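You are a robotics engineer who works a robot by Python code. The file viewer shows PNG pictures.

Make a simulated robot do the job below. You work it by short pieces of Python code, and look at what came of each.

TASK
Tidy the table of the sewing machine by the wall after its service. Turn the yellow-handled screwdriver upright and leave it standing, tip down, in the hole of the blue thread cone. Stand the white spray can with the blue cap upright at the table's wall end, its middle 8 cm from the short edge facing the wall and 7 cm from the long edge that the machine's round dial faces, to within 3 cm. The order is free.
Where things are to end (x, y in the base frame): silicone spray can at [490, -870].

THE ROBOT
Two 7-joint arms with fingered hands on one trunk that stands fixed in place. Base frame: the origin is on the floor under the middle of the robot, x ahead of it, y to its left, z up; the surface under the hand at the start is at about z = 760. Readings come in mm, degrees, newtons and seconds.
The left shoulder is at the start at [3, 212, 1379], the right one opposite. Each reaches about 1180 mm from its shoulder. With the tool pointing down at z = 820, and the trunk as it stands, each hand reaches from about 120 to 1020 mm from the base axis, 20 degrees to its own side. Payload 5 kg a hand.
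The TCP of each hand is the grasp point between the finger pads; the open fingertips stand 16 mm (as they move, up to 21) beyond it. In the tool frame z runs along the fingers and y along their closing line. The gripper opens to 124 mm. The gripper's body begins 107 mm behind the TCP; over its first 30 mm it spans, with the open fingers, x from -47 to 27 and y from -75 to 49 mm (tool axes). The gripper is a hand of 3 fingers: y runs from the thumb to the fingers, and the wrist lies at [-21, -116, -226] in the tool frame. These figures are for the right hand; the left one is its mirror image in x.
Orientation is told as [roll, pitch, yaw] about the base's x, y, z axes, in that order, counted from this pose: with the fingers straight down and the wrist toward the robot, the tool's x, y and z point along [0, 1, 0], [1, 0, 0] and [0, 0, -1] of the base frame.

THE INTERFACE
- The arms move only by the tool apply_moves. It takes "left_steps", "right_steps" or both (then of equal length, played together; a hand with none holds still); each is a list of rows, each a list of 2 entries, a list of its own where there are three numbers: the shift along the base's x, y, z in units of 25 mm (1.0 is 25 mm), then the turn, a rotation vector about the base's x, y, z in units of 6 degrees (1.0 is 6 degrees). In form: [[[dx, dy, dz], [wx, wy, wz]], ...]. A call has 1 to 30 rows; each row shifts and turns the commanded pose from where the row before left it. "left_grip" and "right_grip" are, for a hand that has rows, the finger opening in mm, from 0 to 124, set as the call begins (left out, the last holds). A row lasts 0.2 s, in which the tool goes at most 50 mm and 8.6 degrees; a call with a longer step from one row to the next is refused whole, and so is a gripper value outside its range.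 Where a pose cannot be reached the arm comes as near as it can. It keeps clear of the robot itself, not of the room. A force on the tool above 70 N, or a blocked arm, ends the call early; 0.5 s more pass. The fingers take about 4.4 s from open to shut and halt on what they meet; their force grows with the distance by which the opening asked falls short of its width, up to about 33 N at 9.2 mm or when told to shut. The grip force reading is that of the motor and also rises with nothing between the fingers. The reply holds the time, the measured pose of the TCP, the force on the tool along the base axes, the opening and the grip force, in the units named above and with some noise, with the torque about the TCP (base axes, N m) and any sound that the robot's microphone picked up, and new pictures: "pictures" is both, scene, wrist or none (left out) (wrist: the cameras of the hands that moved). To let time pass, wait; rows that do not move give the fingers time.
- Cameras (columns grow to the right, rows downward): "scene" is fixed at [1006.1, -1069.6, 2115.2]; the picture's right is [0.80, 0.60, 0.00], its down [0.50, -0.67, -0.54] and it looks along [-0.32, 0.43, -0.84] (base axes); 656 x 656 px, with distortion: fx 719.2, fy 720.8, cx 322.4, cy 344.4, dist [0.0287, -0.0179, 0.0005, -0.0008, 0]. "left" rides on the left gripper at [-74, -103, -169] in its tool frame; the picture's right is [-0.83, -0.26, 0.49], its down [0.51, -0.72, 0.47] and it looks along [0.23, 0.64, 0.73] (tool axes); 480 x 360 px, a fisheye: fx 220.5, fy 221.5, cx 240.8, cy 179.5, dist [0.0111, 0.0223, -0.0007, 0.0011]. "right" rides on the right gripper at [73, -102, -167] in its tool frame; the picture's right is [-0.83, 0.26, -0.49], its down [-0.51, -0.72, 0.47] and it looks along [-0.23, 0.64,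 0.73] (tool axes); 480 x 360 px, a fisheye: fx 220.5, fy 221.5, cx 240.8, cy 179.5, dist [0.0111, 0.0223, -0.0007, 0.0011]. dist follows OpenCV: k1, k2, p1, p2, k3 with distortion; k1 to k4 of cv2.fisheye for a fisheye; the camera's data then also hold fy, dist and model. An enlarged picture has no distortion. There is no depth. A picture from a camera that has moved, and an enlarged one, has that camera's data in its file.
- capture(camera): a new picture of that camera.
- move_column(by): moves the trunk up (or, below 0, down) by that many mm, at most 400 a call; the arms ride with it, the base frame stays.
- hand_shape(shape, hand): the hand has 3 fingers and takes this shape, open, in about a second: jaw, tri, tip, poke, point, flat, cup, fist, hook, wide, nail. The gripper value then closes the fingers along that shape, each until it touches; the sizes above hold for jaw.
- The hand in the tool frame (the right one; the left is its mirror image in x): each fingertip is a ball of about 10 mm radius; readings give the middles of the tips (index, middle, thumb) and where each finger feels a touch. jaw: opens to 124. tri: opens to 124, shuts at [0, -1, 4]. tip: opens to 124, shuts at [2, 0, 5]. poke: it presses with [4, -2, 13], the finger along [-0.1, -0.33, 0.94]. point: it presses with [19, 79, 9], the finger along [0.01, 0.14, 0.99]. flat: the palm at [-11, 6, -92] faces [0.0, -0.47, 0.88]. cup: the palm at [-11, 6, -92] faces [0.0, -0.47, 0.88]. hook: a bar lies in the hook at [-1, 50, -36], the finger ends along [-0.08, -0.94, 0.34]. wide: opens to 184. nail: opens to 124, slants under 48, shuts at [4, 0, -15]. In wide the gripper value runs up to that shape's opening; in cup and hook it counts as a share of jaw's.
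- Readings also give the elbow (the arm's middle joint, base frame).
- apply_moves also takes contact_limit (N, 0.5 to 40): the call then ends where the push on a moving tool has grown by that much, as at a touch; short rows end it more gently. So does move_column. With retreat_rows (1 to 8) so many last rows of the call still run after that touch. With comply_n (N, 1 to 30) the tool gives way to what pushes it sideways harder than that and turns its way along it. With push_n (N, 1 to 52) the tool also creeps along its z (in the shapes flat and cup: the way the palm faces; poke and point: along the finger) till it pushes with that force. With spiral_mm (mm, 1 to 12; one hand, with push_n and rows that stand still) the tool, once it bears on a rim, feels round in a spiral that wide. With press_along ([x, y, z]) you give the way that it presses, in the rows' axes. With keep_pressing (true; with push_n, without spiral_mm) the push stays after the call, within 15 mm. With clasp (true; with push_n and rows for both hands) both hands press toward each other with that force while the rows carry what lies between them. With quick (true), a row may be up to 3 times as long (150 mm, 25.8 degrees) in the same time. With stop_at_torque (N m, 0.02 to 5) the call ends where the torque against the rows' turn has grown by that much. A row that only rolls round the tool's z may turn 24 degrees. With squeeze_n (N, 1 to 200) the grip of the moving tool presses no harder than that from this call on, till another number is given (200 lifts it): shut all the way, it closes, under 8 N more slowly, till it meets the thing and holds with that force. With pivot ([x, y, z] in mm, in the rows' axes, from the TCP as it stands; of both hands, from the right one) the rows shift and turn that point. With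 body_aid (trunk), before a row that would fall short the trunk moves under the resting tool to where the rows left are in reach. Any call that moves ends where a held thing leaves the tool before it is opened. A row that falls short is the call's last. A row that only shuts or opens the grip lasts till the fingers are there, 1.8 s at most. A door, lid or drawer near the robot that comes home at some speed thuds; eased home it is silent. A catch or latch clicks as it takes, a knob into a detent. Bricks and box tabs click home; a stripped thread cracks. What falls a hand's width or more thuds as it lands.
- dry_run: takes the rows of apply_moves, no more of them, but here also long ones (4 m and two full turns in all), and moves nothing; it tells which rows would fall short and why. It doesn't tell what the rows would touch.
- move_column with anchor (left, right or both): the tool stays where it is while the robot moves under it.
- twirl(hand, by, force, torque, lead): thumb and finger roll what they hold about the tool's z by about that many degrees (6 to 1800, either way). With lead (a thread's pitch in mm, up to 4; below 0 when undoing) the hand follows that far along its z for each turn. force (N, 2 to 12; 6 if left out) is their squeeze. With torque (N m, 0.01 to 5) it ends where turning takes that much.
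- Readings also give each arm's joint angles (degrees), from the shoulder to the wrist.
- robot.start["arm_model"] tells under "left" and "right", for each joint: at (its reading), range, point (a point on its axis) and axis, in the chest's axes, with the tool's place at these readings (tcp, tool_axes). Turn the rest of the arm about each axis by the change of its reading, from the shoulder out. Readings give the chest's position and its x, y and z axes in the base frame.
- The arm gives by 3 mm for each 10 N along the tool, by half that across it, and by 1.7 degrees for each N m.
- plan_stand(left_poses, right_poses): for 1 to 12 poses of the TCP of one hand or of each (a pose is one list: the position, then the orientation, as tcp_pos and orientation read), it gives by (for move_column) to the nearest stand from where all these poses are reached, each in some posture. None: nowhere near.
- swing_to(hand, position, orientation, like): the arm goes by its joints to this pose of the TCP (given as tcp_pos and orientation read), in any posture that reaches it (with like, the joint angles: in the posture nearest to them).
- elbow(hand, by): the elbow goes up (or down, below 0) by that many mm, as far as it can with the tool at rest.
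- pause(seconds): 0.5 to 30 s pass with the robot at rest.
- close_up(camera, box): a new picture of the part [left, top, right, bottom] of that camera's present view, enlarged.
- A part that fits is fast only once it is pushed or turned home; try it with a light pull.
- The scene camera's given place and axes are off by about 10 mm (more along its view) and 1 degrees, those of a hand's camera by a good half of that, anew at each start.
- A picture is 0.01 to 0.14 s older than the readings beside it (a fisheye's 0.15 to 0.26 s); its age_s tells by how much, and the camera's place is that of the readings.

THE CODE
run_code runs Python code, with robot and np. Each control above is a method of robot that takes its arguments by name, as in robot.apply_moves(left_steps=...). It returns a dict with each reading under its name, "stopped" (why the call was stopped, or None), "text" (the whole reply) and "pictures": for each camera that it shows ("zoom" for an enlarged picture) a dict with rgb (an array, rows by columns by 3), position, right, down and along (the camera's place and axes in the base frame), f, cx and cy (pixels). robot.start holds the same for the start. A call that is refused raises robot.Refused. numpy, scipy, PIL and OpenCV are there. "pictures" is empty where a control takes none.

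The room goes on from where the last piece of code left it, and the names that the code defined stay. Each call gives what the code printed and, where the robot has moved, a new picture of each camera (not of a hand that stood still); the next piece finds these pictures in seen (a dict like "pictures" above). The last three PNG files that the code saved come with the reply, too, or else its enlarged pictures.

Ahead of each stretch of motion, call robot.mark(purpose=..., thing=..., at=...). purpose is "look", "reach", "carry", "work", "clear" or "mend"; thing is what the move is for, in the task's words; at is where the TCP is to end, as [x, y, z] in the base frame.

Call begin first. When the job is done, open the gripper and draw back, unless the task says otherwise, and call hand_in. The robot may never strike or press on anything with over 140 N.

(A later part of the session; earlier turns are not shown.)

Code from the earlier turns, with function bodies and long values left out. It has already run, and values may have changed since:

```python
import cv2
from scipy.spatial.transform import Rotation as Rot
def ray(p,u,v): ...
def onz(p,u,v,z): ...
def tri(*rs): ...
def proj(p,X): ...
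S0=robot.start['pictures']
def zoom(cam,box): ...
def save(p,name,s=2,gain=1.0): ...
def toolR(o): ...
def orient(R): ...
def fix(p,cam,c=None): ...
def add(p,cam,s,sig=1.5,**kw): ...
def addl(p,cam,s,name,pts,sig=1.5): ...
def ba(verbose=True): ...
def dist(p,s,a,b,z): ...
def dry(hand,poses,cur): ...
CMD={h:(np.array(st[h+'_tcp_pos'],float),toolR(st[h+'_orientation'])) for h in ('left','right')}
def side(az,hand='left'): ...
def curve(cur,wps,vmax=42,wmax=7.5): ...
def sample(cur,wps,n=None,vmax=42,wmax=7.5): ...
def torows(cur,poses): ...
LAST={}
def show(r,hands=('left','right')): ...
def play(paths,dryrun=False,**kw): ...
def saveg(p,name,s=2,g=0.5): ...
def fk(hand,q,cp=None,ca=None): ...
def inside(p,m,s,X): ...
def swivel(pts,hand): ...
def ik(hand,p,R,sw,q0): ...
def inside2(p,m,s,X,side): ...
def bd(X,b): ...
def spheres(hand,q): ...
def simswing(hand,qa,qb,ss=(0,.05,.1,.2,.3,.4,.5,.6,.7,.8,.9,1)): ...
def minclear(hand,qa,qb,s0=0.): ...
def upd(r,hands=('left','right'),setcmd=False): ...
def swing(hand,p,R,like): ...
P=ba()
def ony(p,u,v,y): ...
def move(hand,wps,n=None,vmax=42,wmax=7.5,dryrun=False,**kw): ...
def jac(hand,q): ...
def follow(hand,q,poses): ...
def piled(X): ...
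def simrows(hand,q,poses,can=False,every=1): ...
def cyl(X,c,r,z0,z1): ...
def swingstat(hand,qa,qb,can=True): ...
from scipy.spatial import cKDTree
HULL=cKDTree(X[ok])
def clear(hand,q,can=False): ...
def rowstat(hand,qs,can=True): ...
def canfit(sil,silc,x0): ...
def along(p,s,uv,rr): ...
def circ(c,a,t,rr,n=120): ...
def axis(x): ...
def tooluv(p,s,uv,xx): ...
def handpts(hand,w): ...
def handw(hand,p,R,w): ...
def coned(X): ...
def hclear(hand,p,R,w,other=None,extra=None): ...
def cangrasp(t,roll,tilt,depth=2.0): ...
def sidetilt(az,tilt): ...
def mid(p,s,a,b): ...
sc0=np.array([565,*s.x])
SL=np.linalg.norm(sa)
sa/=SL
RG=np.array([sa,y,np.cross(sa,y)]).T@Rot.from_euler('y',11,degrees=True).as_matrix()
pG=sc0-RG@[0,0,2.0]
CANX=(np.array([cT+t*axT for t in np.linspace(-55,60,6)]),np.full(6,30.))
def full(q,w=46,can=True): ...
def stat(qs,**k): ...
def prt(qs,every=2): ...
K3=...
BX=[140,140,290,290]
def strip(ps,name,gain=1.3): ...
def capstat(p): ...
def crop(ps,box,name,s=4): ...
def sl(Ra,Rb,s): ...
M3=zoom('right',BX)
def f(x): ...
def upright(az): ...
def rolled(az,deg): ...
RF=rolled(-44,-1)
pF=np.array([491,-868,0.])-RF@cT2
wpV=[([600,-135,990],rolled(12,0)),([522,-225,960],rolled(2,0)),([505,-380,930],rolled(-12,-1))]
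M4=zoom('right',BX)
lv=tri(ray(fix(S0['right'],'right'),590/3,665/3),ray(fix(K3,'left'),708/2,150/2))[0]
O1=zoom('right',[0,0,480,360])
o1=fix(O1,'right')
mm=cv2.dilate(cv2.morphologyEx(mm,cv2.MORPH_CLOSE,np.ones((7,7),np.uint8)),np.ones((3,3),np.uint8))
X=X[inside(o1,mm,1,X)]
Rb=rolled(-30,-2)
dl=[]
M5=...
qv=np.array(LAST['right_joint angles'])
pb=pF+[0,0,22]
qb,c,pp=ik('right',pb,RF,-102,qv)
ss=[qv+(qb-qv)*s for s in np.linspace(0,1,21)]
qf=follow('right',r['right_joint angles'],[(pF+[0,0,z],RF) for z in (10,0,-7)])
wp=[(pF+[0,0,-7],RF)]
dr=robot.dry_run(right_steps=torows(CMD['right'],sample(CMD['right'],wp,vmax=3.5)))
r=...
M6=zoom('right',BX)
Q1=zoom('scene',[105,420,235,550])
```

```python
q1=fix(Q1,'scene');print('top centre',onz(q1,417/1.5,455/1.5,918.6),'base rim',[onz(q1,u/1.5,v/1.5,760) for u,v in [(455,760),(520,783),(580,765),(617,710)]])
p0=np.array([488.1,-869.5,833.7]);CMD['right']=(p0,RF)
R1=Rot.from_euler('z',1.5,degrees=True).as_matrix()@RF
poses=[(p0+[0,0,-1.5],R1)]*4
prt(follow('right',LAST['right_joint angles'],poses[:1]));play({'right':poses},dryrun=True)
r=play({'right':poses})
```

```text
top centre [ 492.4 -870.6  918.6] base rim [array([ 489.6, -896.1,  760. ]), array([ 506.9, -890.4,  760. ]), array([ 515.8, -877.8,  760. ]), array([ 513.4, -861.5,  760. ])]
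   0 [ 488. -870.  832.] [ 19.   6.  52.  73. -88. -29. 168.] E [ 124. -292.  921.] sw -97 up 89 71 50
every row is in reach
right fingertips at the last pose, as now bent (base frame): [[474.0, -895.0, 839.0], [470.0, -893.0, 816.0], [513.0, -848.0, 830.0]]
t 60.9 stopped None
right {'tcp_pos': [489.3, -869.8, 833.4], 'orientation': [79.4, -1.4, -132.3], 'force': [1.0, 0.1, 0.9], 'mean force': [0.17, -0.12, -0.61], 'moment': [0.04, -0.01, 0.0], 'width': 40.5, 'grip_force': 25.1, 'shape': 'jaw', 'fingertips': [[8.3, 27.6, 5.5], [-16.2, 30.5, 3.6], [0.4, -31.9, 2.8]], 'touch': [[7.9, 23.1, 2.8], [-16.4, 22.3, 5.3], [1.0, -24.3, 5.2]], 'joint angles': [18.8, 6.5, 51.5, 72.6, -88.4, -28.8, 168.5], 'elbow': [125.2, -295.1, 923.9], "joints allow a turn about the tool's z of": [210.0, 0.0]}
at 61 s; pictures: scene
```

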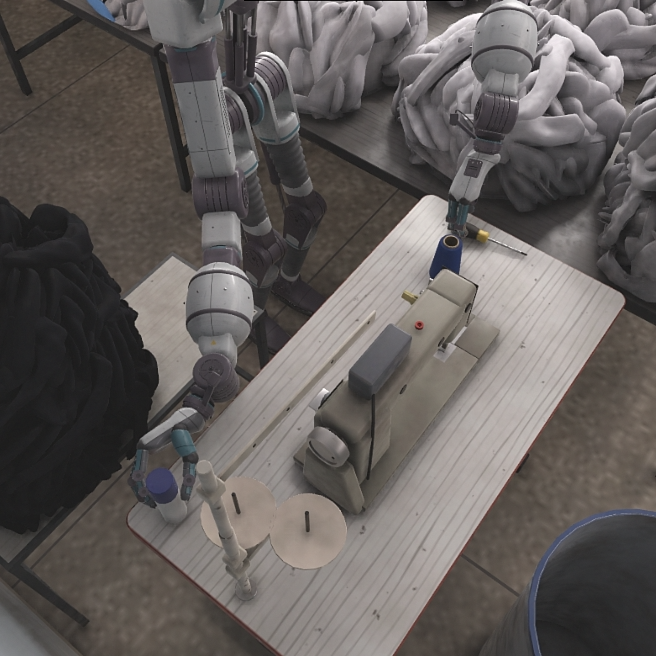

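```python
robot.mark(purpose='clear',thing='white spray can',at=[470,-720,965])
r=play({'right':[CMD['right']]},right_grip=90)
Q2=zoom('scene',[105,420,235,550]);save(Q2,'q2.png',1.5,1.4)
p0,R0_=CMD['right']
wpR=[(p0+[-30,32,30],R0_),([462,-780,925],rolled(-40,-1)),([470,-720,965],rolled(-38,-1))]
path=sample(CMD['right'],wpR,vmax=25);qs=follow('right',LAST['right_joint angles'],path);print(stat(qs,w=90,can=False));prt(qs,2)
print([int((cyl(handw('right',p,R,90)[0],(492.5,-871),24.5,760,919)-handpts('right',90)[1]).min()) for p,R in path])
move('right',wpR,vmax=25,dryrun=True)
```

```text
t 62.6 stopped None
right {'tcp_pos': [488.6, -870.0, 831.5], 'orientation': [79.4, -1.4, -132.3], 'force': [-0.1, -0.9, -0.3], 'mean force': [0.09, 0.09, 0.51], 'moment': [0.0, -0.03, 0.03], 'width': 89.4, 'grip_force': 0.0, 'shape': 'jaw', 'fingertips': [[8.3, 55.3, 5.3], [-14.5, 54.3, 4.7], [0.5, -55.4, 3.9]], 'joint angles': [18.7, 6.5, 51.4, 72.6, -88.4, -28.9, 168.6], 'elbow': [122.6, -295.6, 923.6], "joints allow a turn about the tool's z of": [210.0, 0.0]}
{'cone': 411, 'mach': 127, 'bed': 143, 'table': 37, 'knob': 259, 'dial': 116, 'disc': 104, 'other': 490, 'a_hull': 69, 'a_pile': 50, 'a_cone': 350, 'a_room': 49}
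   0 [ 482. -865.  836.] [ 18.   6.  52.  75. -87. -28. 166.] E [ 120. -286.  919.] sw -98 up 89 72 50
   2 [ 459. -843.  857.] [ 17.   1.  54.  83. -81. -27. 157.] E [ 106. -251.  912.] sw -100 up 89 69 59
   4 [ 459. -811.  892.] [ 16.  -2.  53.  91. -72. -28. 147.] E [  99. -221.  908.] sw -101 up 89 93 80
   6 [ 462. -779.  926.] [ 14.  -5.  51.  99. -66. -30. 139.] E [  88. -200.  906.] sw -102 up 89 121 101
   8 [ 467. -740.  953.] [ 13.  -7.  48. 105. -62. -33. 134.] E [  78. -176.  906.] sw -103 up 89 147 128
   10 [ 470. -720.  965.] [ 12.  -9.  47. 107. -62. -34. 132.] E [  75. -162.  907.] sw -104 up 89 164 143
[18, 21, 31, 29, 30, 33, 42, 55, 71, 82, 89]
every row is in reach
right fingertips at the last pose, as now bent (base frame): [[442.0, -767.0, 973.0], [439.0, -764.0, 950.0], [508.0, -678.0, 963.0]]
at 63 s; pictures: scene, right, q2.png
```

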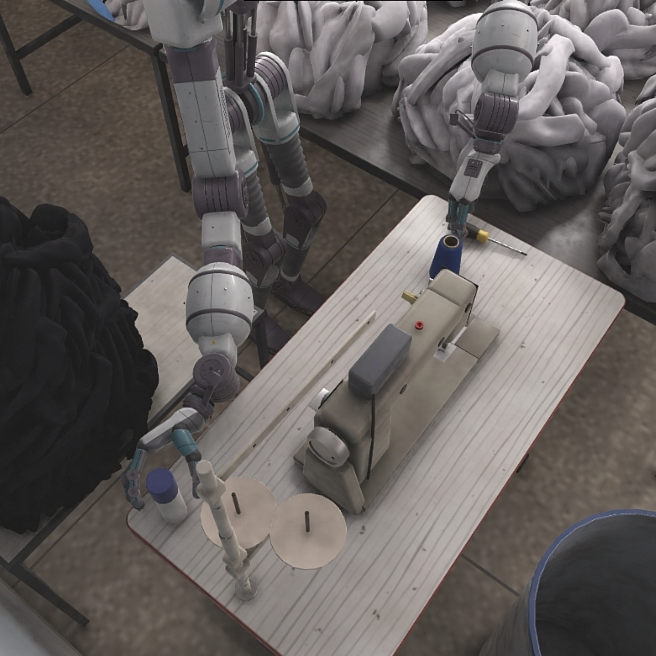

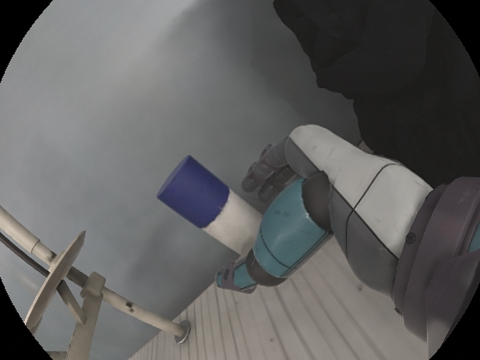

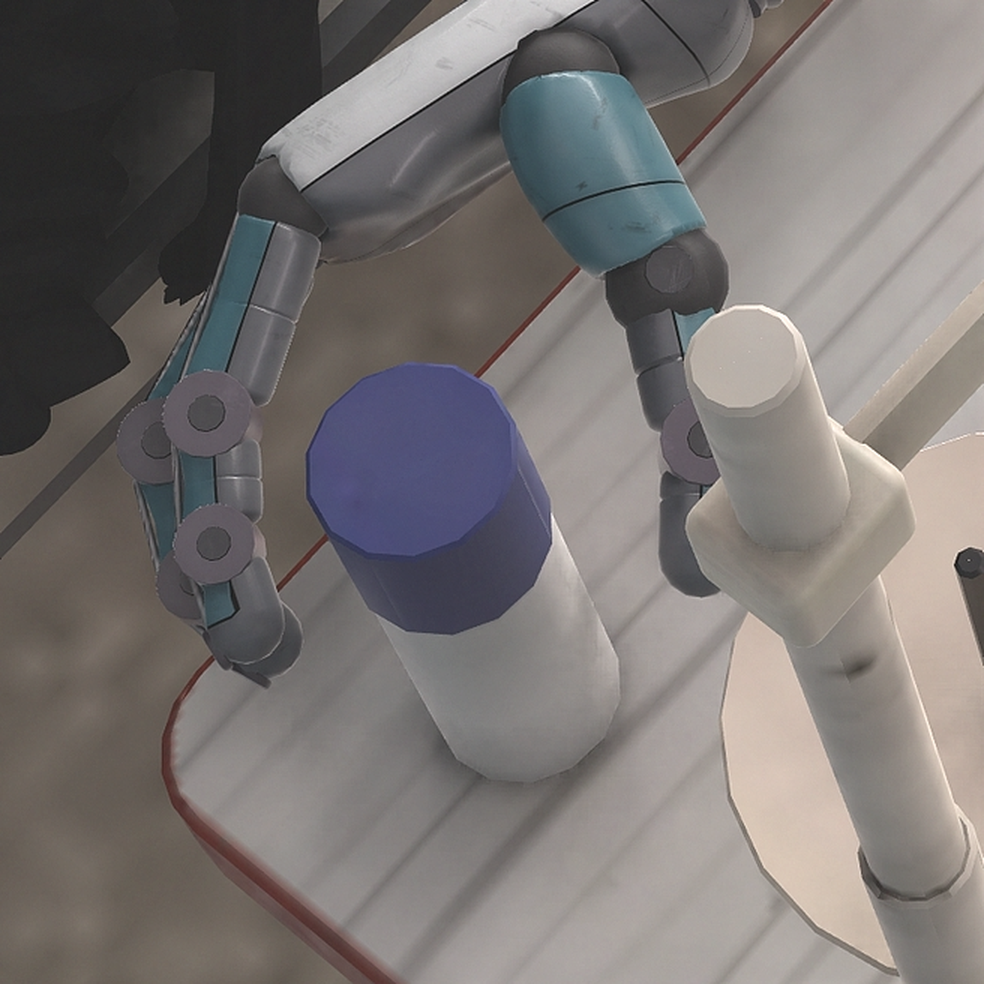

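```python
qv=np.array(LAST['right_joint angles']);best=None
for pb,az,sw in [([460,-690,930],-30,-75),([430,-700,930],-35,-75),([410,-700,930],-40,-75),([400,-690,950],-45,-72),([400,-650,950],-40,-72),([380,-650,950],-45,-70)]:
    qb,c,pp=ik('right',pb,rolled(az,-1),sw,qv);ss=[qv+(qb-qv)*s for s in np.linspace(0,1,30)]
    dc=min((cyl(handw('right',*fk('right',q)[:2],90)[0],(492,-872),24.5,760,919)-handpts('right',90)[1]).min() for q in ss)
    print(pb,az,qb.round(),round(c,1),pp[3].round(),'can',round(dc),stat(ss,w=90,can=False))
```

```text
[460, -690, 930] -30 [ -6.   5.  30. 108. -58. -44. 150.] 0.0 [ -67. -270.  908.] can 13 {'cone': 415, 'mach': 130, 'bed': 139, 'table': 31, 'knob': 279, 'dial': 117, 'disc': 98, 'other': 487, 'a_hull': 72, 'a_pile': 46, 'a_cone': 413, 'a_room': 42}
[430, -700, 930] -35 [ -7.   4.  31. 109. -60. -48. 152.] 0.0 [ -75. -264.  908.] can 17 {'cone': 420, 'mach': 133, 'bed': 139, 'table': 31, 'knob': 288, 'dial': 146, 'disc': 104, 'other': 490, 'a_hull': 72, 'a_pile': 45, 'a_cone': 413, 'a_room': 42}
[410, -700, 930] -40 [ -7.   4.  30. 110. -63. -53. 154.] 0.0 [ -79. -261.  909.] can 17 {'cone': 413, 'mach': 133, 'bed': 139, 'table': 31, 'knob': 283, 'dial': 162, 'disc': 106, 'other': 482, 'a_hull': 72, 'a_pile': 46, 'a_cone': 413, 'a_room': 42}
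[400, -690, 950] -45 [ -8.   7.  26. 113. -63. -64. 155.] 0.0 [ -85. -284.  913.] can 17 {'cone': 395, 'mach': 133, 'bed': 139, 'table': 31, 'knob': 266, 'dial': 162, 'disc': 99, 'other': 465, 'a_hull': 72, 'a_pile': 46, 'a_cone': 406, 'a_room': 42}
[400, -650, 950] -40 [-12.   5.  23. 116. -63. -62. 155.] 0.0 [-113. -269.  917.] can 17 {'cone': 383, 'mach': 133, 'bed': 139, 'table': 31, 'knob': 268, 'dial': 155, 'disc': 100, 'other': 445, 'a_hull': 72, 'a_pile': 47, 'a_cone': 393, 'a_room': 42}
[380, -650, 950] -45 [-12.   7.  21. 117. -64. -69. 158.] 0.0 [-120. -282.  920.] can 17 {'cone': 377, 'mach': 133, 'bed': 139, 'table': 31, 'knob': 264, 'dial': 162, 'disc': 100, 'other': 438, 'a_hull': 72, 'a_pile': 46, 'a_cone': 387, 'a_room': 42}
at 63 s; pictures: none, as the robot has not moved
```

```python
pb=[420,-690,940];Rb=rolled(-39,-1);qb,c,pp=ik('right',pb,Rb,-70,qv);ss=[qv+(qb-qv)*s for s in np.linspace(0,1,30)];print(pp[3],stat(ss,w=90,can=False))
robot.mark(purpose='clear',thing='white spray can',at=pb)
r=robot.swing_to(hand='right',position=pb,orientation=orient(Rb).tolist(),like=qb.tolist());LAST.update(r);show(r);CMD['right']=(np.array(pb,float),Rb)
print([l for l in r['text'].split('\n') if not l.startswith(('left_','right_'))])
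Q3=zoom('scene',[105,420,235,550]);print('can picture change',np.abs(Q3['rgb'][260:500,230:380].astype(float)-Q2['rgb'][260:500,230:380]).mean())
saT=RG.T@sa
def down(az,ax=None):
    ax=saT if ax is None else ax
    R=side(az,'left')@Rot.from_euler('y',11,degrees=True).as_matrix();v=R@ax;k=np.cross(v,[0,0,-1.]);n=np.linalg.norm(k)
    return Rot.from_rotvec(k/max(n,1e-12)*np.arcsin(min(1,n))).as_matrix()@R
def prl(qs,every=3):
    for i,q in enumerate(qs):
        if i%every==0 or i==len(qs)-1:
            p,R,pts=fk('left',q);print('  ',i,p.round(),q.round(),'E',pts[3].round(),'sw',round(swivel(pts,'left')),'W',pts[5].round(),'tip',(p+R@saT*SL).round())
qg=follow('left',LAST['left_joint angles'],[(pG,RG)])[-1]
for az in (-85,-105,-125):
    path=sample((pG,RG),[(pG+[0,0,60],RG),([585,30,980],sl(RG,down(az),.55)),([599.5,-66.6,1080],down(az)),([599.5,-66.6,926],down(az))])
    print(az,len(path));prl(follow('left',qg,path))
```

```text
[ -91.3 -292.2  915.3] {'cone': 404, 'mach': 133, 'bed': 139, 'table': 31, 'knob': 274, 'dial': 151, 'disc': 98, 'other': 474, 'a_hull': 70, 'a_pile': 43, 'a_cone': 413, 'a_room': 42}
t 65.5 stopped None
left {'tcp_pos': [562.1, 79.6, 809.1], 'orientation': [8.2, 0.0, -80.6], 'force': [0.2, -0.3, 0.0], 'moment': [0.03, 0.03, -0.02], 'width': 56.5, 'grip_force': 0.2, 'shape': 'jaw', 'fingertips': [[-7.9, 37.4, 4.7], [15.7, 36.9, 5.3], [-0.3, -39.5, 2.4]], 'joint angles': [69.1, 46.7, -97.5, 102.7, 73.2, -31.2, -27.3], 'elbow': [315.0, 535.7, 1209.3]}
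right {'tcp_pos': [420.7, -690.0, 942.5], 'orientation': [79.4, -1.4, -128.9], 'force': [0.0, -0.2, -0.8], 'moment': [0.0, 0.01, 0.01], 'width': 89.9, 'grip_force': 0.0, 'shape': 'jaw', 'fingertips': [[8.3, 55.3, 5.3], [-16.2, 54.5, 5.3], [0.5, -55.4, 3.9]], 'joint angles': [-7.4, 5.1, 28.0, 111.1, -61.7, -55.0, 153.5], 'elbow': [-79.1, -273.0, 908.7]}
['t: 65.5', 'trunk travel left (down, up): [-564.0, 0.0]', 'chest position: [-18.3, 0.1, 1381.4]', 'chest axes: [[0.9935, 0.0, -0.1142], [0.0, 1.0, 0.0], [0.1142, 0.0, 0.9935]]', 'stops so far: 1']
can picture change 3.900537037037037
-85 23
   0 [565.  80. 790.] [ 68.  46. -98. 100.  75. -30. -29.] E [ 316.  529. 1204.] sw 4 W [ 536.  193. 1016.] tip [728. 108. 780.]
   3 [566.  78. 872.] [ 71.  50. -94. 105.  85. -31. -26.] E [ 302.  556. 1233.] sw 3 W [ 545.  215. 1085.] tip [723. 121. 842.]
   6 [573.  63. 923.] [ 68.  53. -88. 105. 101. -27. -23.] E [ 282.  570. 1229.] sw 0 W [ 553.  244. 1100.] tip [708. 127. 852.]
   9 [582.  39. 964.] [ 64.  54. -83. 105. 112. -20. -15.] E [ 267.  576. 1215.] sw -2 W [ 547.  253. 1097.] tip [685. 108. 853.]
   12 [ 590.    5. 1012.] [ 66.  54. -87. 109. 116.  -7.   1.] E [ 271.  576. 1222.] sw -1 W [ 526.  236. 1100.] tip [654.  61. 870.]
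   15 [ 597.  -48. 1064.] [  80.   50. -105.  114.  131.   17.   11.] E [ 321.  554. 1274.] sw 8 W [ 494.  180. 1110.] tip [623. -20. 903.]
   18 [ 599.  -67. 1049.] [  73.   47. -102.  114.  134.   28.   18.] E [ 323.  536. 1231.] sw 4 W [ 465.  148. 1071.] tip [600. -67. 883.]
   21 [599. -67. 940.] [ 60.  43. -98. 104. 114.  26.  30.] E [ 301.  512. 1154.] sw 0 W [465. 148. 962.] tip [600. -67. 774.]
   22 [599. -67. 926.] [ 59.  42. -97. 102. 111.  26.  32.] E [ 299.  508. 1146.] sw 0 W [465. 148. 948.] tip [600. -67. 761.]
-105 22
   0 [565.  80. 789.] [ 68.  46. -98. 100.  75. -30. -29.] E [ 316.  529. 1204.] sw 4 W [ 536.  193. 1016.] tip [728. 108. 780.]
   3 [566.  78. 872.] [ 72.  49. -94. 104.  88. -33. -29.] E [ 308.  551. 1235.] sw 3 W [ 553.  212. 1088.] tip [723. 118. 840.]
   6 [574.  61. 926.] [ 69.  51. -87. 101. 108. -34. -28.] E [ 298.  558. 1229.] sw -1 W [ 579.  239. 1108.] tip [709. 116. 848.]
   9 [584.  35. 971.] [ 66.  50. -82. 100. 122. -33. -23.] E [ 290.  557. 1213.] sw -4 W [ 591.  249. 1108.] tip [684.  91. 852.]
   12 [ 592.   -9. 1027.] [ 64.  49. -79. 101. 131. -26. -12.] E [ 291.  551. 1201.] sw -6 W [ 584.  230. 1114.] tip [651.  32. 878.]
   15 [ 599.  -60. 1075.] [ 63.  47. -79. 105. 138. -13.   1.] E [ 298.  537. 1189.] sw -9 W [ 560.  188. 1113.] tip [614. -47. 910.]
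   18 [ 599.  -67. 1006.] [ 49.  43. -70. 100. 140. -14.  -5.] E [ 263.  512. 1111.] sw -17 W [ 546.  181. 1028.] tip [599. -67. 840.]
   21 [599. -67. 926.] [ 40.  37. -63.  91. 141. -20. -14.] E [ 234.  478. 1055.] sw -23 W [546. 181. 948.] tip [599. -67. 761.]
-125 20
   0 [565.  80. 790.] [ 68.  46. -98. 100.  75. -30. -29.] E [ 316.  529. 1204.] sw 4 W [ 536.  193. 1016.] tip [728. 108. 781.]
   3 [567.  77. 877.] [ 72.  49. -94. 103.  92. -36. -31.] E [ 314.  547. 1237.] sw 2 W [ 564.  210. 1094.] tip [723. 114. 839.]
   6 [576.  55. 936.] [ 71.  48. -87.  97. 114. -42. -32.] E [ 317.  541. 1230.] sw -2 W [ 612.  230. 1117.] tip [707. 101. 845.]
   9 [586.  24. 990.] [ 68.  46. -81.  92. 130. -46. -25.] E [ 322.  528. 1214.] sw -5 W [ 641.  236. 1119.] tip [676.  65. 856.]
   12 [ 596.  -38. 1055.] [ 67.  42. -78.  91. 141. -42. -13.] E [ 335.  506. 1198.] sw -9 W [ 648.  201. 1124.] tip [635. -16. 896.]
   15 [ 599.  -67. 1051.] [ 61.  39. -75.  90. 150. -38. -10.] E [ 323.  489. 1157.] sw -13 W [ 634.  185. 1073.] tip [599. -67. 886.]
   18 [599. -67. 940.] [ 53.  34. -73.  79. 150. -43. -20.] E [ 309.  452. 1100.] sw -15 W [634. 185. 962.] tip [599. -67. 774.]
   19 [599. -67. 926.] [ 52.  33. -73.  77. 151. -44. -21.] E [ 307.  446. 1093.] sw -16 W [634. 185. 948.] tip [599. -67. 761.]
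at 66 s; pictures: scene, right, 111_zoom.png
```

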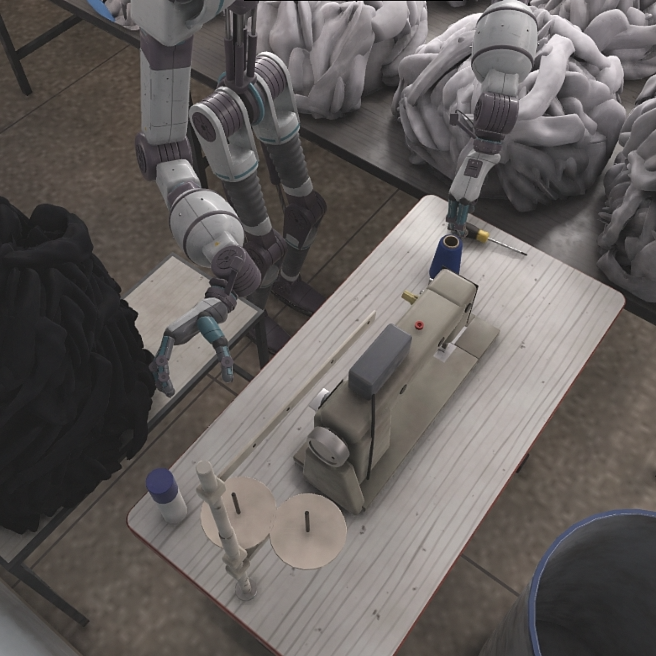

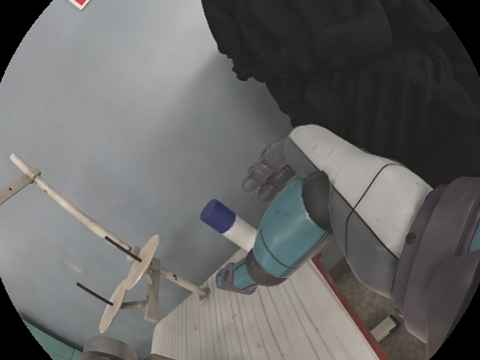

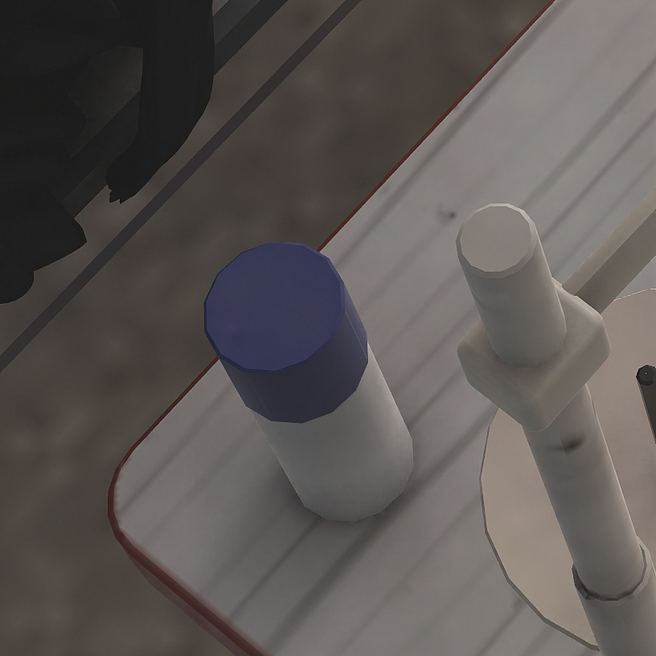

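```python
robot.mark(purpose='reach',thing='yellow-handled screwdriver',at=[565,80,777])
r=move('left',[(pG+[0,0.5,1.0],RG)],vmax=6,contact_limit=3)
if r['stopped'] is None:
    r=robot.apply_moves(left_steps=[[[0,0,0],[0,0,0]]]*3,left_grip=0,squeeze_n=20);LAST.update(r);show(r,['left'])
BL=[165,150,315,300]
T0=zoom('left',BL);save(T0,'t0.png',2,1.3);T1=zoom('scene',[425,185,535,295]);save(T1,'t1.png',1.5,1.2)
```

```text
t 68.4 stopped None
left {'tcp_pos': [566.0, 80.9, 780.8], 'orientation': [8.2, 0.0, -80.6], 'force': [0.0, 0.1, -0.2], 'moment': [-0.01, -0.02, -0.03], 'width': 56.5, 'grip_force': 0.0, 'shape': 'jaw', 'fingertips': [[-7.9, 37.4, 4.7], [15.7, 36.9, 5.3], [-0.3, -39.5, 2.4]], 'joint angles': [67.2, 45.3, -97.7, 99.3, 74.1, -29.4, -29.9], 'elbow': [314.1, 527.7, 1195.7], "joints allow a turn about the tool's z of": [190.0, -200.0]}
['trunk travel left (down, up): [-564.0, 0.0]', 'chest position: [-18.3, 0.1, 1381.4]', 'stops so far: 1']
swivels [np.float64(4.3), np.float64(-74.2)]
t 70.5 stopped None
left {'tcp_pos': [566.0, 81.0, 780.6], 'orientation': [8.2, 0.0, -80.5], 'force': [0.6, 0.1, -0.4], 'mean force': [-0.17, 0.09, -0.04], 'moment': [0.0, 0.02, 0.06], 'width': 27.8, 'grip_force': 20.3, 'shape': 'jaw', 'fingertips': [[-9.6, 21.4, 4.5], [16.3, 21.7, 4.7], [0.0, -25.8, 2.3]], 'touch': [[-8.9, 14.6, 5.9], [14.9, 14.2, 5.8], [-0.5, -17.5, 1.8]], 'joint angles': [67.2, 45.3, -97.7, 99.3, 74.0, -29.5, -29.8], 'elbow': [314.1, 527.7, 1195.7], "joints allow a turn about the tool's z of": [190.0, -200.0]}
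at 71 s; pictures: scene, left, t0.png, t1.png
```

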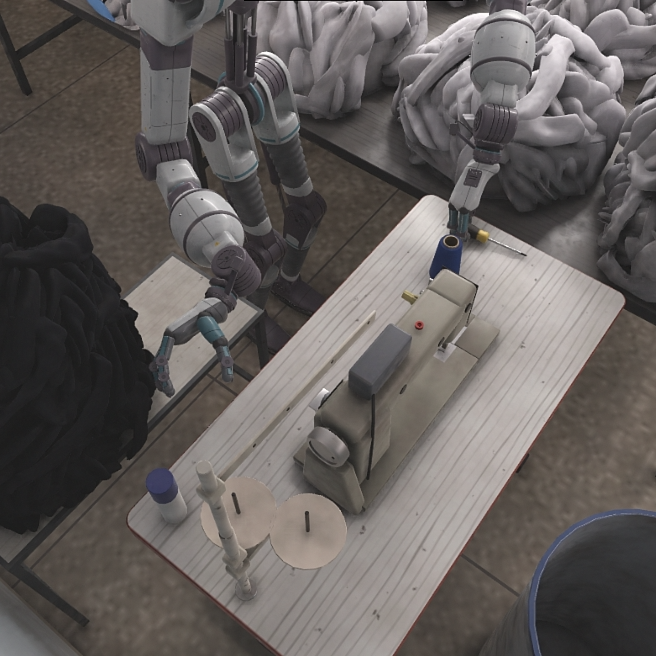

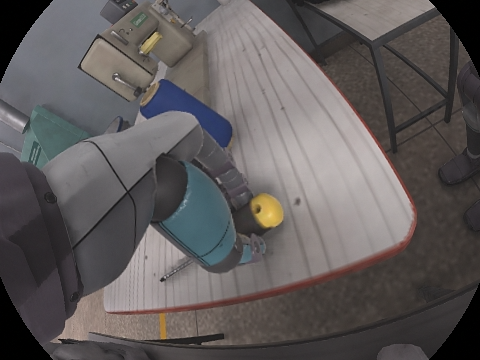

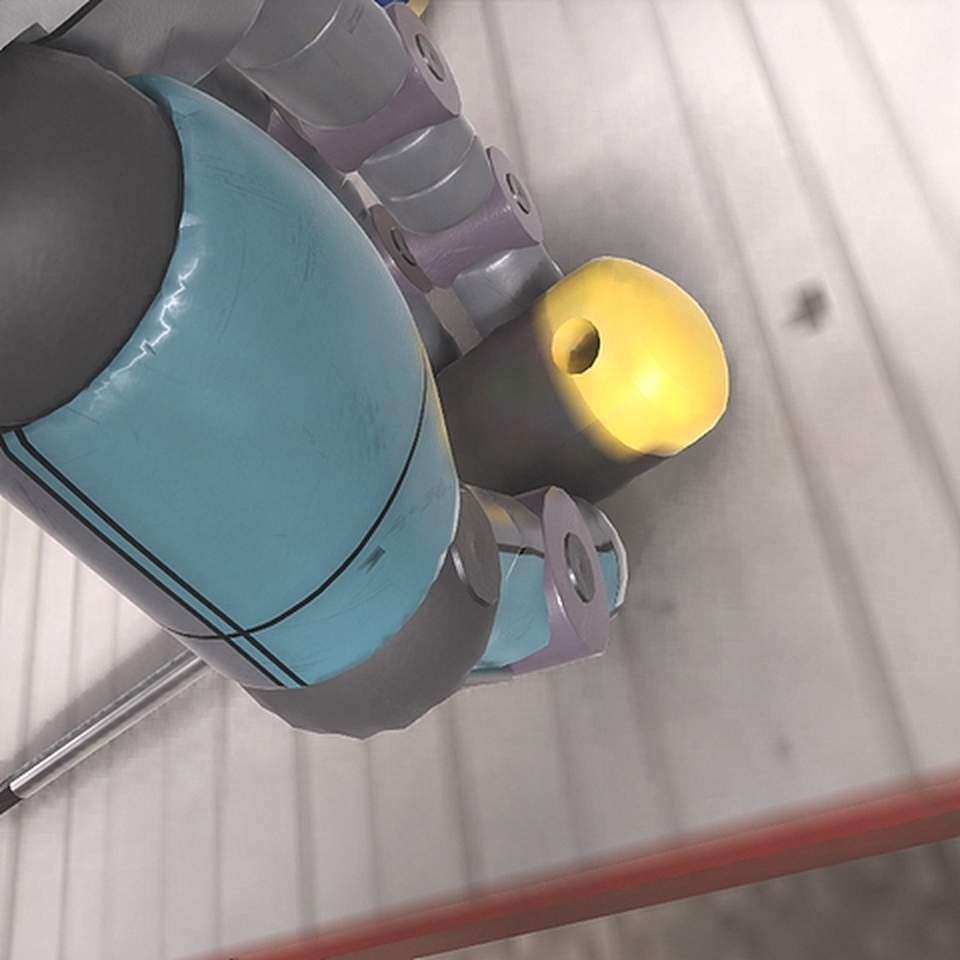

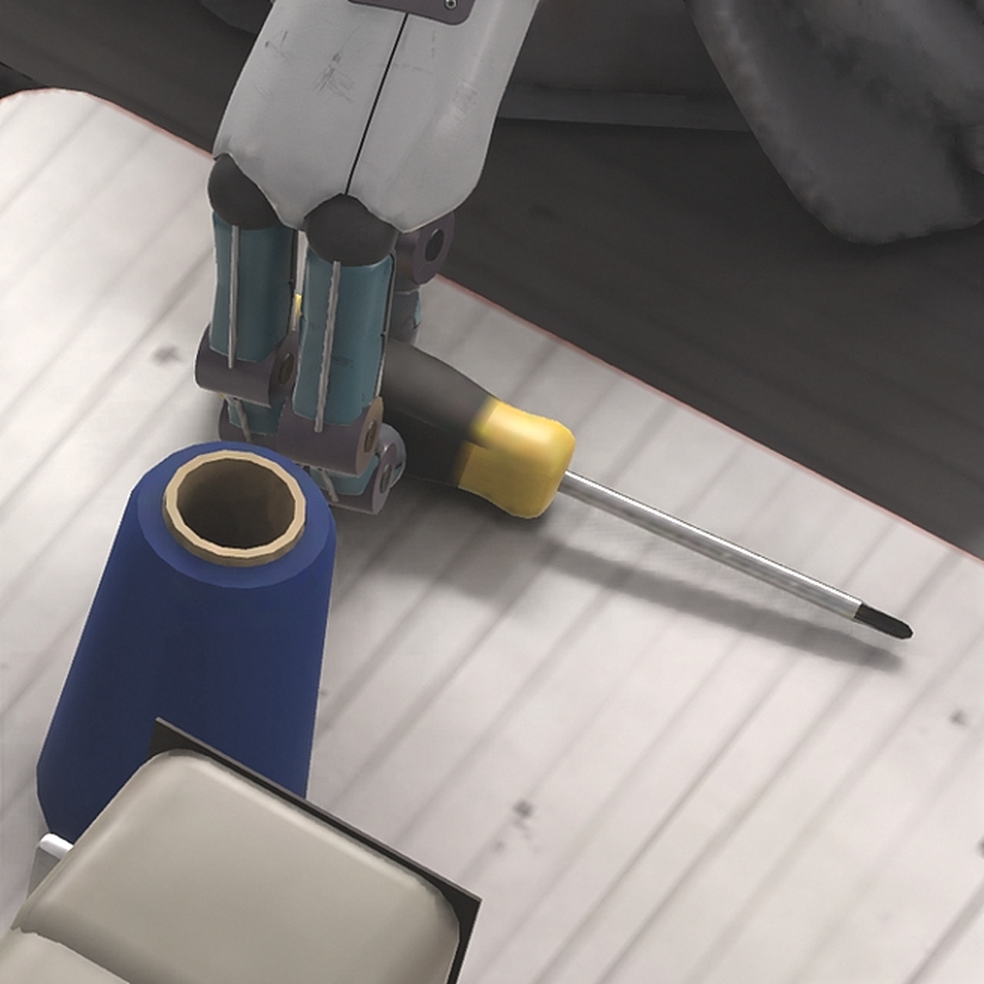

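```python
pL=np.array(LAST['left_tcp_pos']);RLm=toolR(LAST['left_orientation'])
tipT=RLm.T@(P['tip']+[0,-2,0]-pL);hT=RLm.T@(sc0+[0,1,1]-pL);saT=(tipT-hT)/np.linalg.norm(tipT-hT);print(tipT,hT)
BL=[145,150,305,310];U0=zoom('left',BL)
robot.mark(purpose='carry',thing='yellow-handled screwdriver',at=[600,-62,928])
r=move('left',[(pG+[0,-6,50],RG)],vmax=15,left_grip=0)
U1=zoom('left',BL);strip([U0,U1],'u.png')
qv=np.array(LAST['left_joint angles'])
for az,sw in [(-82,10),(-88,10)]:
    RD=down(az);pD=P['cone']+[0,0,28]-RD@tipT
    qb,c,pp=ik('left',pD,RD,sw,[78,48,-104,114,134,28,18]);ss=[qv+(qb-qv)*s for s in np.linspace(0,1,31)];print(az,pD,round(c,1));prl(ss,3)
    print('tip clearance',min(coned(np.array([fk('left',q)[0]+fk('left',q)[1]@tipT]))[0] for q in ss))
    prl(follow('left',qb,[(pD-[0,0,z],RD) for z in (30,60,90,120,155)]),2)
```

```text
[159.8   2.1  39. ] [-1.7 -0.4  5.2]
t 72.2 stopped None
left {'tcp_pos': [565.0, 74.0, 829.9], 'orientation': [8.1, 0.0, -80.6], 'force': [0.5, -0.2, -1.1], 'moment': [-0.05, 0.03, 0.02], 'width': 27.8, 'grip_force': 20.4, 'shape': 'jaw', 'fingertips': [[-9.6, 21.4, 4.5], [16.3, 21.7, 4.7], [0.0, -25.8, 2.3]], 'touch': [[-8.9, 15.9, 6.5], [14.3, 13.7, 6.4], [0.1, -17.7, 1.6]], 'joint angles': [69.7, 46.9, -95.9, 103.9, 73.5, -33.4, -26.5], 'elbow': [315.7, 535.0, 1217.2], "joints allow a turn about the tool's z of": [180.0, -190.0]}
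['trunk travel left (down, up): [-564.0, 0.0]', 'chest position: [-18.2, 0.1, 1381.4]', 'stops so far: 1']
swivels [np.float64(2.7), np.float64(-74.2)]
-82 [ 599.2  -61.2 1079.2] 0.0
   0 [563.  75. 828.] [ 70.  47. -96. 104.  74. -33. -26.] E [ 315.  537. 1216.] sw 3 W [ 534.  188. 1055.] tip [726. 100. 817.]
   3 [549.  36. 853.] [ 71.  47. -97. 105.  80. -27. -22.] E [ 318.  537. 1223.] sw 3 W [ 527.  181. 1060.] tip [708.  71. 823.]
   6 [538.   1. 882.] [ 72.  47. -99. 107.  87. -20. -18.] E [ 321.  537. 1229.] sw 4 W [ 520.  176. 1066.] tip [689.  46. 831.]
   9 [532. -28. 913.] [  74.   47. -100.  108.   94.  -13.  -13.] E [ 324.  536. 1235.] sw 5 W [ 512.  170. 1071.] tip [672.  22. 840.]
   12 [530. -51. 945.] [  75.   47. -102.  110.  101.   -6.   -9.] E [ 327.  536. 1242.] sw 5 W [ 504.  166. 1077.] tip [655.   1. 850.]
   15 [533. -68. 977.] [  76.   47. -103.  111.  107.    1.   -5.] E [ 330.  536. 1249.] sw 6 W [ 496.  161. 1082.] tip [640. -17. 862.]
   18 [ 540.  -79. 1007.] [  78.   47. -105.  113.  114.    7.   -0.] E [ 332.  536. 1255.] sw 7 W [ 488.  157. 1087.] tip [627. -33. 874.]
   21 [ 552.  -83. 1033.] [  79.   47. -106.  114.  121.   14.    4.] E [ 335.  536. 1262.] sw 8 W [ 480.  154. 1092.] tip [617. -45. 885.]
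   24 [ 566.  -81. 1054.] [  80.   47. -108.  116.  128.   21.    8.] E [ 337.  536. 1269.] sw 8 W [ 471.  151. 1097.] tip [609. -54. 896.]
   27 [ 583.  -74. 1070.] [  81.   47. -109.  117.  134.   28.   13.] E [ 339.  536. 1276.] sw 9 W [ 462.  148. 1102.] tip [603. -60. 906.]
   30 [ 599.  -61. 1079.] [  83.   47. -111.  119.  141.   35.   17.] E [ 341.  536. 1282.] sw 10 W [ 454.  146. 1106.] tip [599. -61. 914.]
tip clearance -2.551177102052293
   0 [ 599.  -61. 1049.] [  79.   46. -110.  116.  137.   34.   19.] E [ 339.  532. 1261.] sw 9 W [ 454.  146. 1076.] tip [599. -61. 884.]
   2 [599. -61. 989.] [  73.   44. -109.  111.  128.   34.   24.] E [ 333.  520. 1220.] sw 8 W [ 454.  146. 1016.] tip [599. -61. 824.]
   4 [599. -61. 924.] [  67.   42. -108.  104.  118.   34.   31.] E [ 326.  503. 1180.] sw 8 W [454. 146. 951.] tip [599. -61. 759.]
-88 [ 599.7  -61.2 1079.2] 0.0
   0 [563.  75. 828.] [ 70.  47. -96. 104.  74. -33. -26.] E [ 315.  537. 1216.] sw 3 W [ 534.  188. 1055.] tip [726. 100. 817.]
   3 [552.  42. 850.] [ 71.  47. -97. 105.  80. -27. -21.] E [ 318.  537. 1223.] sw 3 W [ 529.  183. 1060.] tip [710.  79. 821.]
   6 [543.  12. 876.] [ 72.  47. -99. 106.  86. -22. -16.] E [ 320.  538. 1229.] sw 4 W [ 524.  180. 1066.] tip [693.  59. 825.]
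   9 [537. -14. 904.] [  74.   47. -100.  107.   92.  -16.  -11.] E [ 323.  538. 1236.] sw 5 W [ 519.  176. 1071.] tip [676.  39. 832.]
   12 [536. -36. 933.] [  75.   47. -101.  109.   98.  -10.   -6.] E [ 325.  538. 1243.] sw 5 W [ 513.  173. 1077.] tip [660.  20. 840.]
   15 [538. -53. 963.] [  76.   47. -103.  110.  104.   -4.   -1.] E [ 328.  539. 1249.] sw 6 W [ 507.  170. 1082.] tip [644.   3. 849.]
   18 [544. -65. 992.] [  77.   47. -104.  111.  110.    2.    4.] E [ 330.  539. 1256.] sw 7 W [ 501.  167. 1087.] tip [631. -14. 860.]
   21 [ 554.  -71. 1019.] [  79.   47. -105.  112.  116.    8.    9.] E [ 332.  540. 1263.] sw 8 W [ 495.  165. 1092.] tip [619. -29. 873.]
   24 [ 567.  -73. 1043.] [  80.   47. -107.  113.  122.   14.   14.] E [ 334.  540. 1269.] sw 8 W [ 489.  163. 1097.] tip [609. -42. 886.]
   27 [ 583.  -70. 1063.] [  81.   47. -108.  115.  128.   20.   19.] E [ 335.  541. 1276.] sw 9 W [ 483.  161. 1102.] tip [603. -53. 900.]
   30 [ 600.  -61. 1079.] [  83.   47. -109.  116.  134.   26.   24.] E [ 337.  541. 1283.] sw 10 W [ 477.  160. 1106.] tip [600. -61. 914.]
tip clearance -1.422429655268843
   0 [ 600.  -61. 1049.] [  79.   47. -108.  113.  129.   26.   26.] E [ 334.  537. 1260.] sw 9 W [ 477.  160. 1076.] tip [600. -61. 884.]
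   2 [600. -61. 989.] [  71.   45. -105.  108.  119.   25.   32.] E [ 325.  526. 1215.] sw 7 W [ 477.  160. 1016.] tip [600. -61. 824.]
   4 [600. -61. 924.] [  65.   42. -104.  101.  106.   25.   40.] E [ 317.  509. 1173.] sw 6 W [477. 160. 951.] tip [600. -61. 759.]
at 72 s; pictures: scene, left, u.png
```

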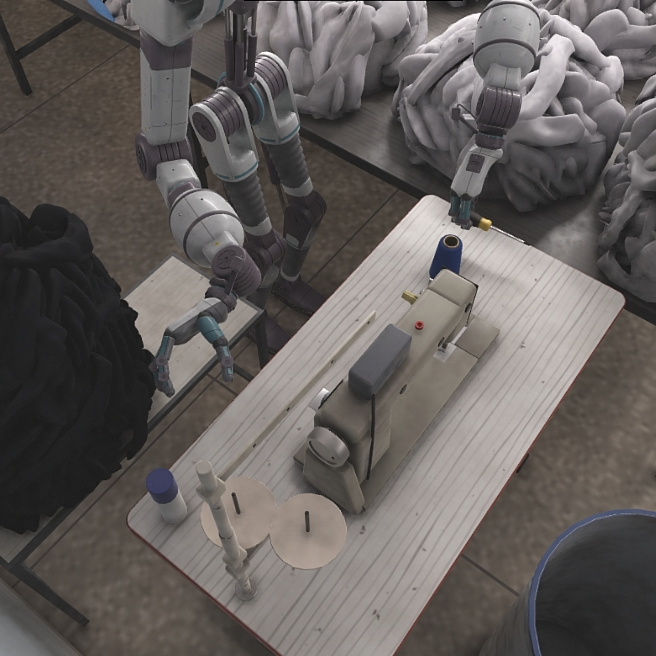

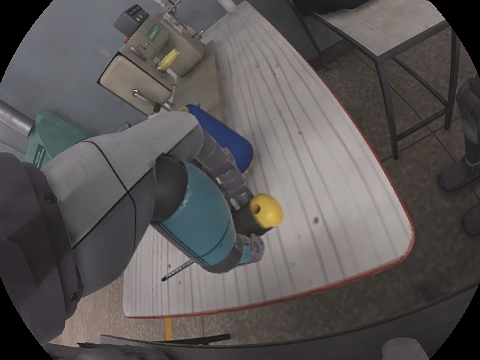

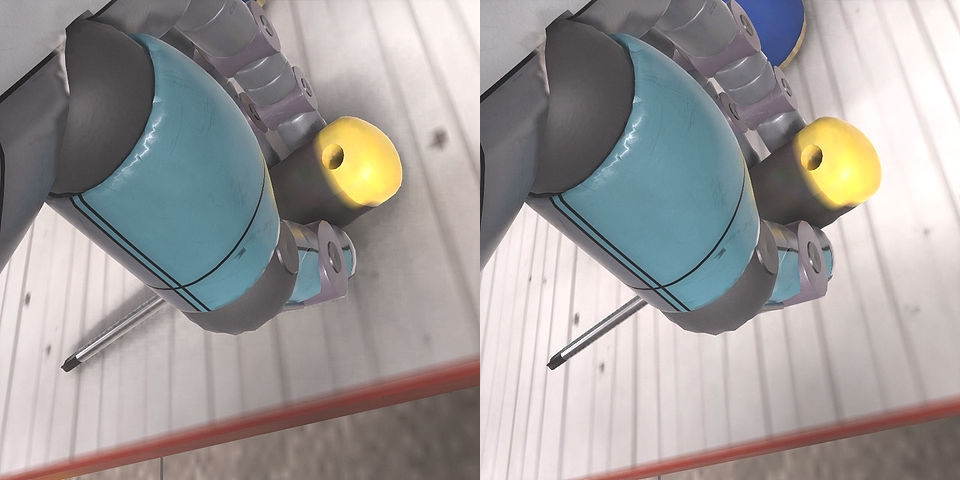

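```python
AZ=-85;RD=down(AZ);pD=P['cone']+[0,0,26]-RD@tipT
wp=[([565,55,960],sl(RG,RD,0.12))]
qv=follow('left',LAST['left_joint angles'],sample(CMD['left'],wp,vmax=28))[-1]
def swingcheck(qv):
    qb,c,pp=ik('left',pD,RD,10,[78,48,-104,114,134,28,18]);ss=[qv+(qb-qv)*s for s in np.linspace(0,1,31)]
    d=[]
    for q in ss:
        p,R,_=fk('left',q);X,rr=handw('left',p,R,30);X=np.r_[X,[p+R@(hT+(tipT-hT)*a) for a in np.linspace(0,1,12)]];rr=np.r_[rr,[18]*5,[3]*7];d.append((coned(X)-rr).min())
    return qb,min(d)
print(swingcheck(qv))
r=move('left',wp,vmax=28,left_grip=0)
qb,d=swingcheck(np.array(LAST['left_joint angles']));print(d)
if r['stopped'] is None and d>18:
    r=robot.swing_to(hand='left',position=pD.tolist(),orientation=orient(RD).tolist(),like=qb.tolist());LAST.update(r);show(r,['left']);CMD['left']=(pD,RD)
U2=zoom('left',BL);strip([U1,U2],'u.png')
V1=zoom('left',[125,235,215,325]);V2=zoom('scene',[400,140,520,260]);save(V1,'v1.png',2,1.3);save(V2,'v2.png',1.5,1.2)
```

```text
(array([  82.4,   47. , -110.2,  117.1,  137.6,   30.2,   20.1]), np.float64(22.616559147322928))
t 73.9 stopped None
left {'tcp_pos': [566.7, 53.4, 964.2], 'orientation': [-0.6, -6.8, -71.8], 'force': [0.0, -0.8, -0.2], 'moment': [-0.01, 0.06, 0.0], 'width': 27.8, 'grip_force': 20.2, 'shape': 'jaw', 'fingertips': [[-9.6, 21.4, 4.5], [16.3, 21.7, 4.7], [0.0, -25.8, 2.3]], 'touch': [[-8.7, 14.8, 6.4], [14.4, 13.8, 5.8], [-0.1, -18.0, 2.3]], 'joint angles': [75.8, 51.0, -90.1, 111.2, 83.9, -37.1, -16.6], 'elbow': [310.8, 564.0, 1263.3], "joints allow a turn about the tool's z of": [170.0, -160.0]}
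['trunk travel left (down, up): [-564.0, 0.0]', 'chest position: [-18.1, 0.1, 1381.3]', 'stops so far: 1']
swivels [np.float64(-0.5), np.float64(-74.2)]
22.76038757576748
t 78.9 stopped None
left {'tcp_pos': [600.2, -61.1, 1076.7], 'orientation': [-78.3, 0.6, 4.9], 'force': [0.5, -0.4, -1.0], 'moment': [0.02, -0.02, -0.04], 'width': 28.0, 'grip_force': 20.0, 'shape': 'jaw', 'fingertips': [[-7.5, 20.9, 5.0], [15.0, 20.1, 4.6], [-0.5, -26.0, 3.4]], 'touch': [[-8.4, 15.1, 5.8], [14.0, 14.1, 5.4], [0.3, -18.7, 1.6]], 'joint angles': [83.3, 46.9, -111.1, 117.3, 136.5, 30.7, 21.2], 'elbow': [343.6, 537.2, 1281.2]}
at 79 s; pictures: scene, left, u.png, v1.png, v2.png
```

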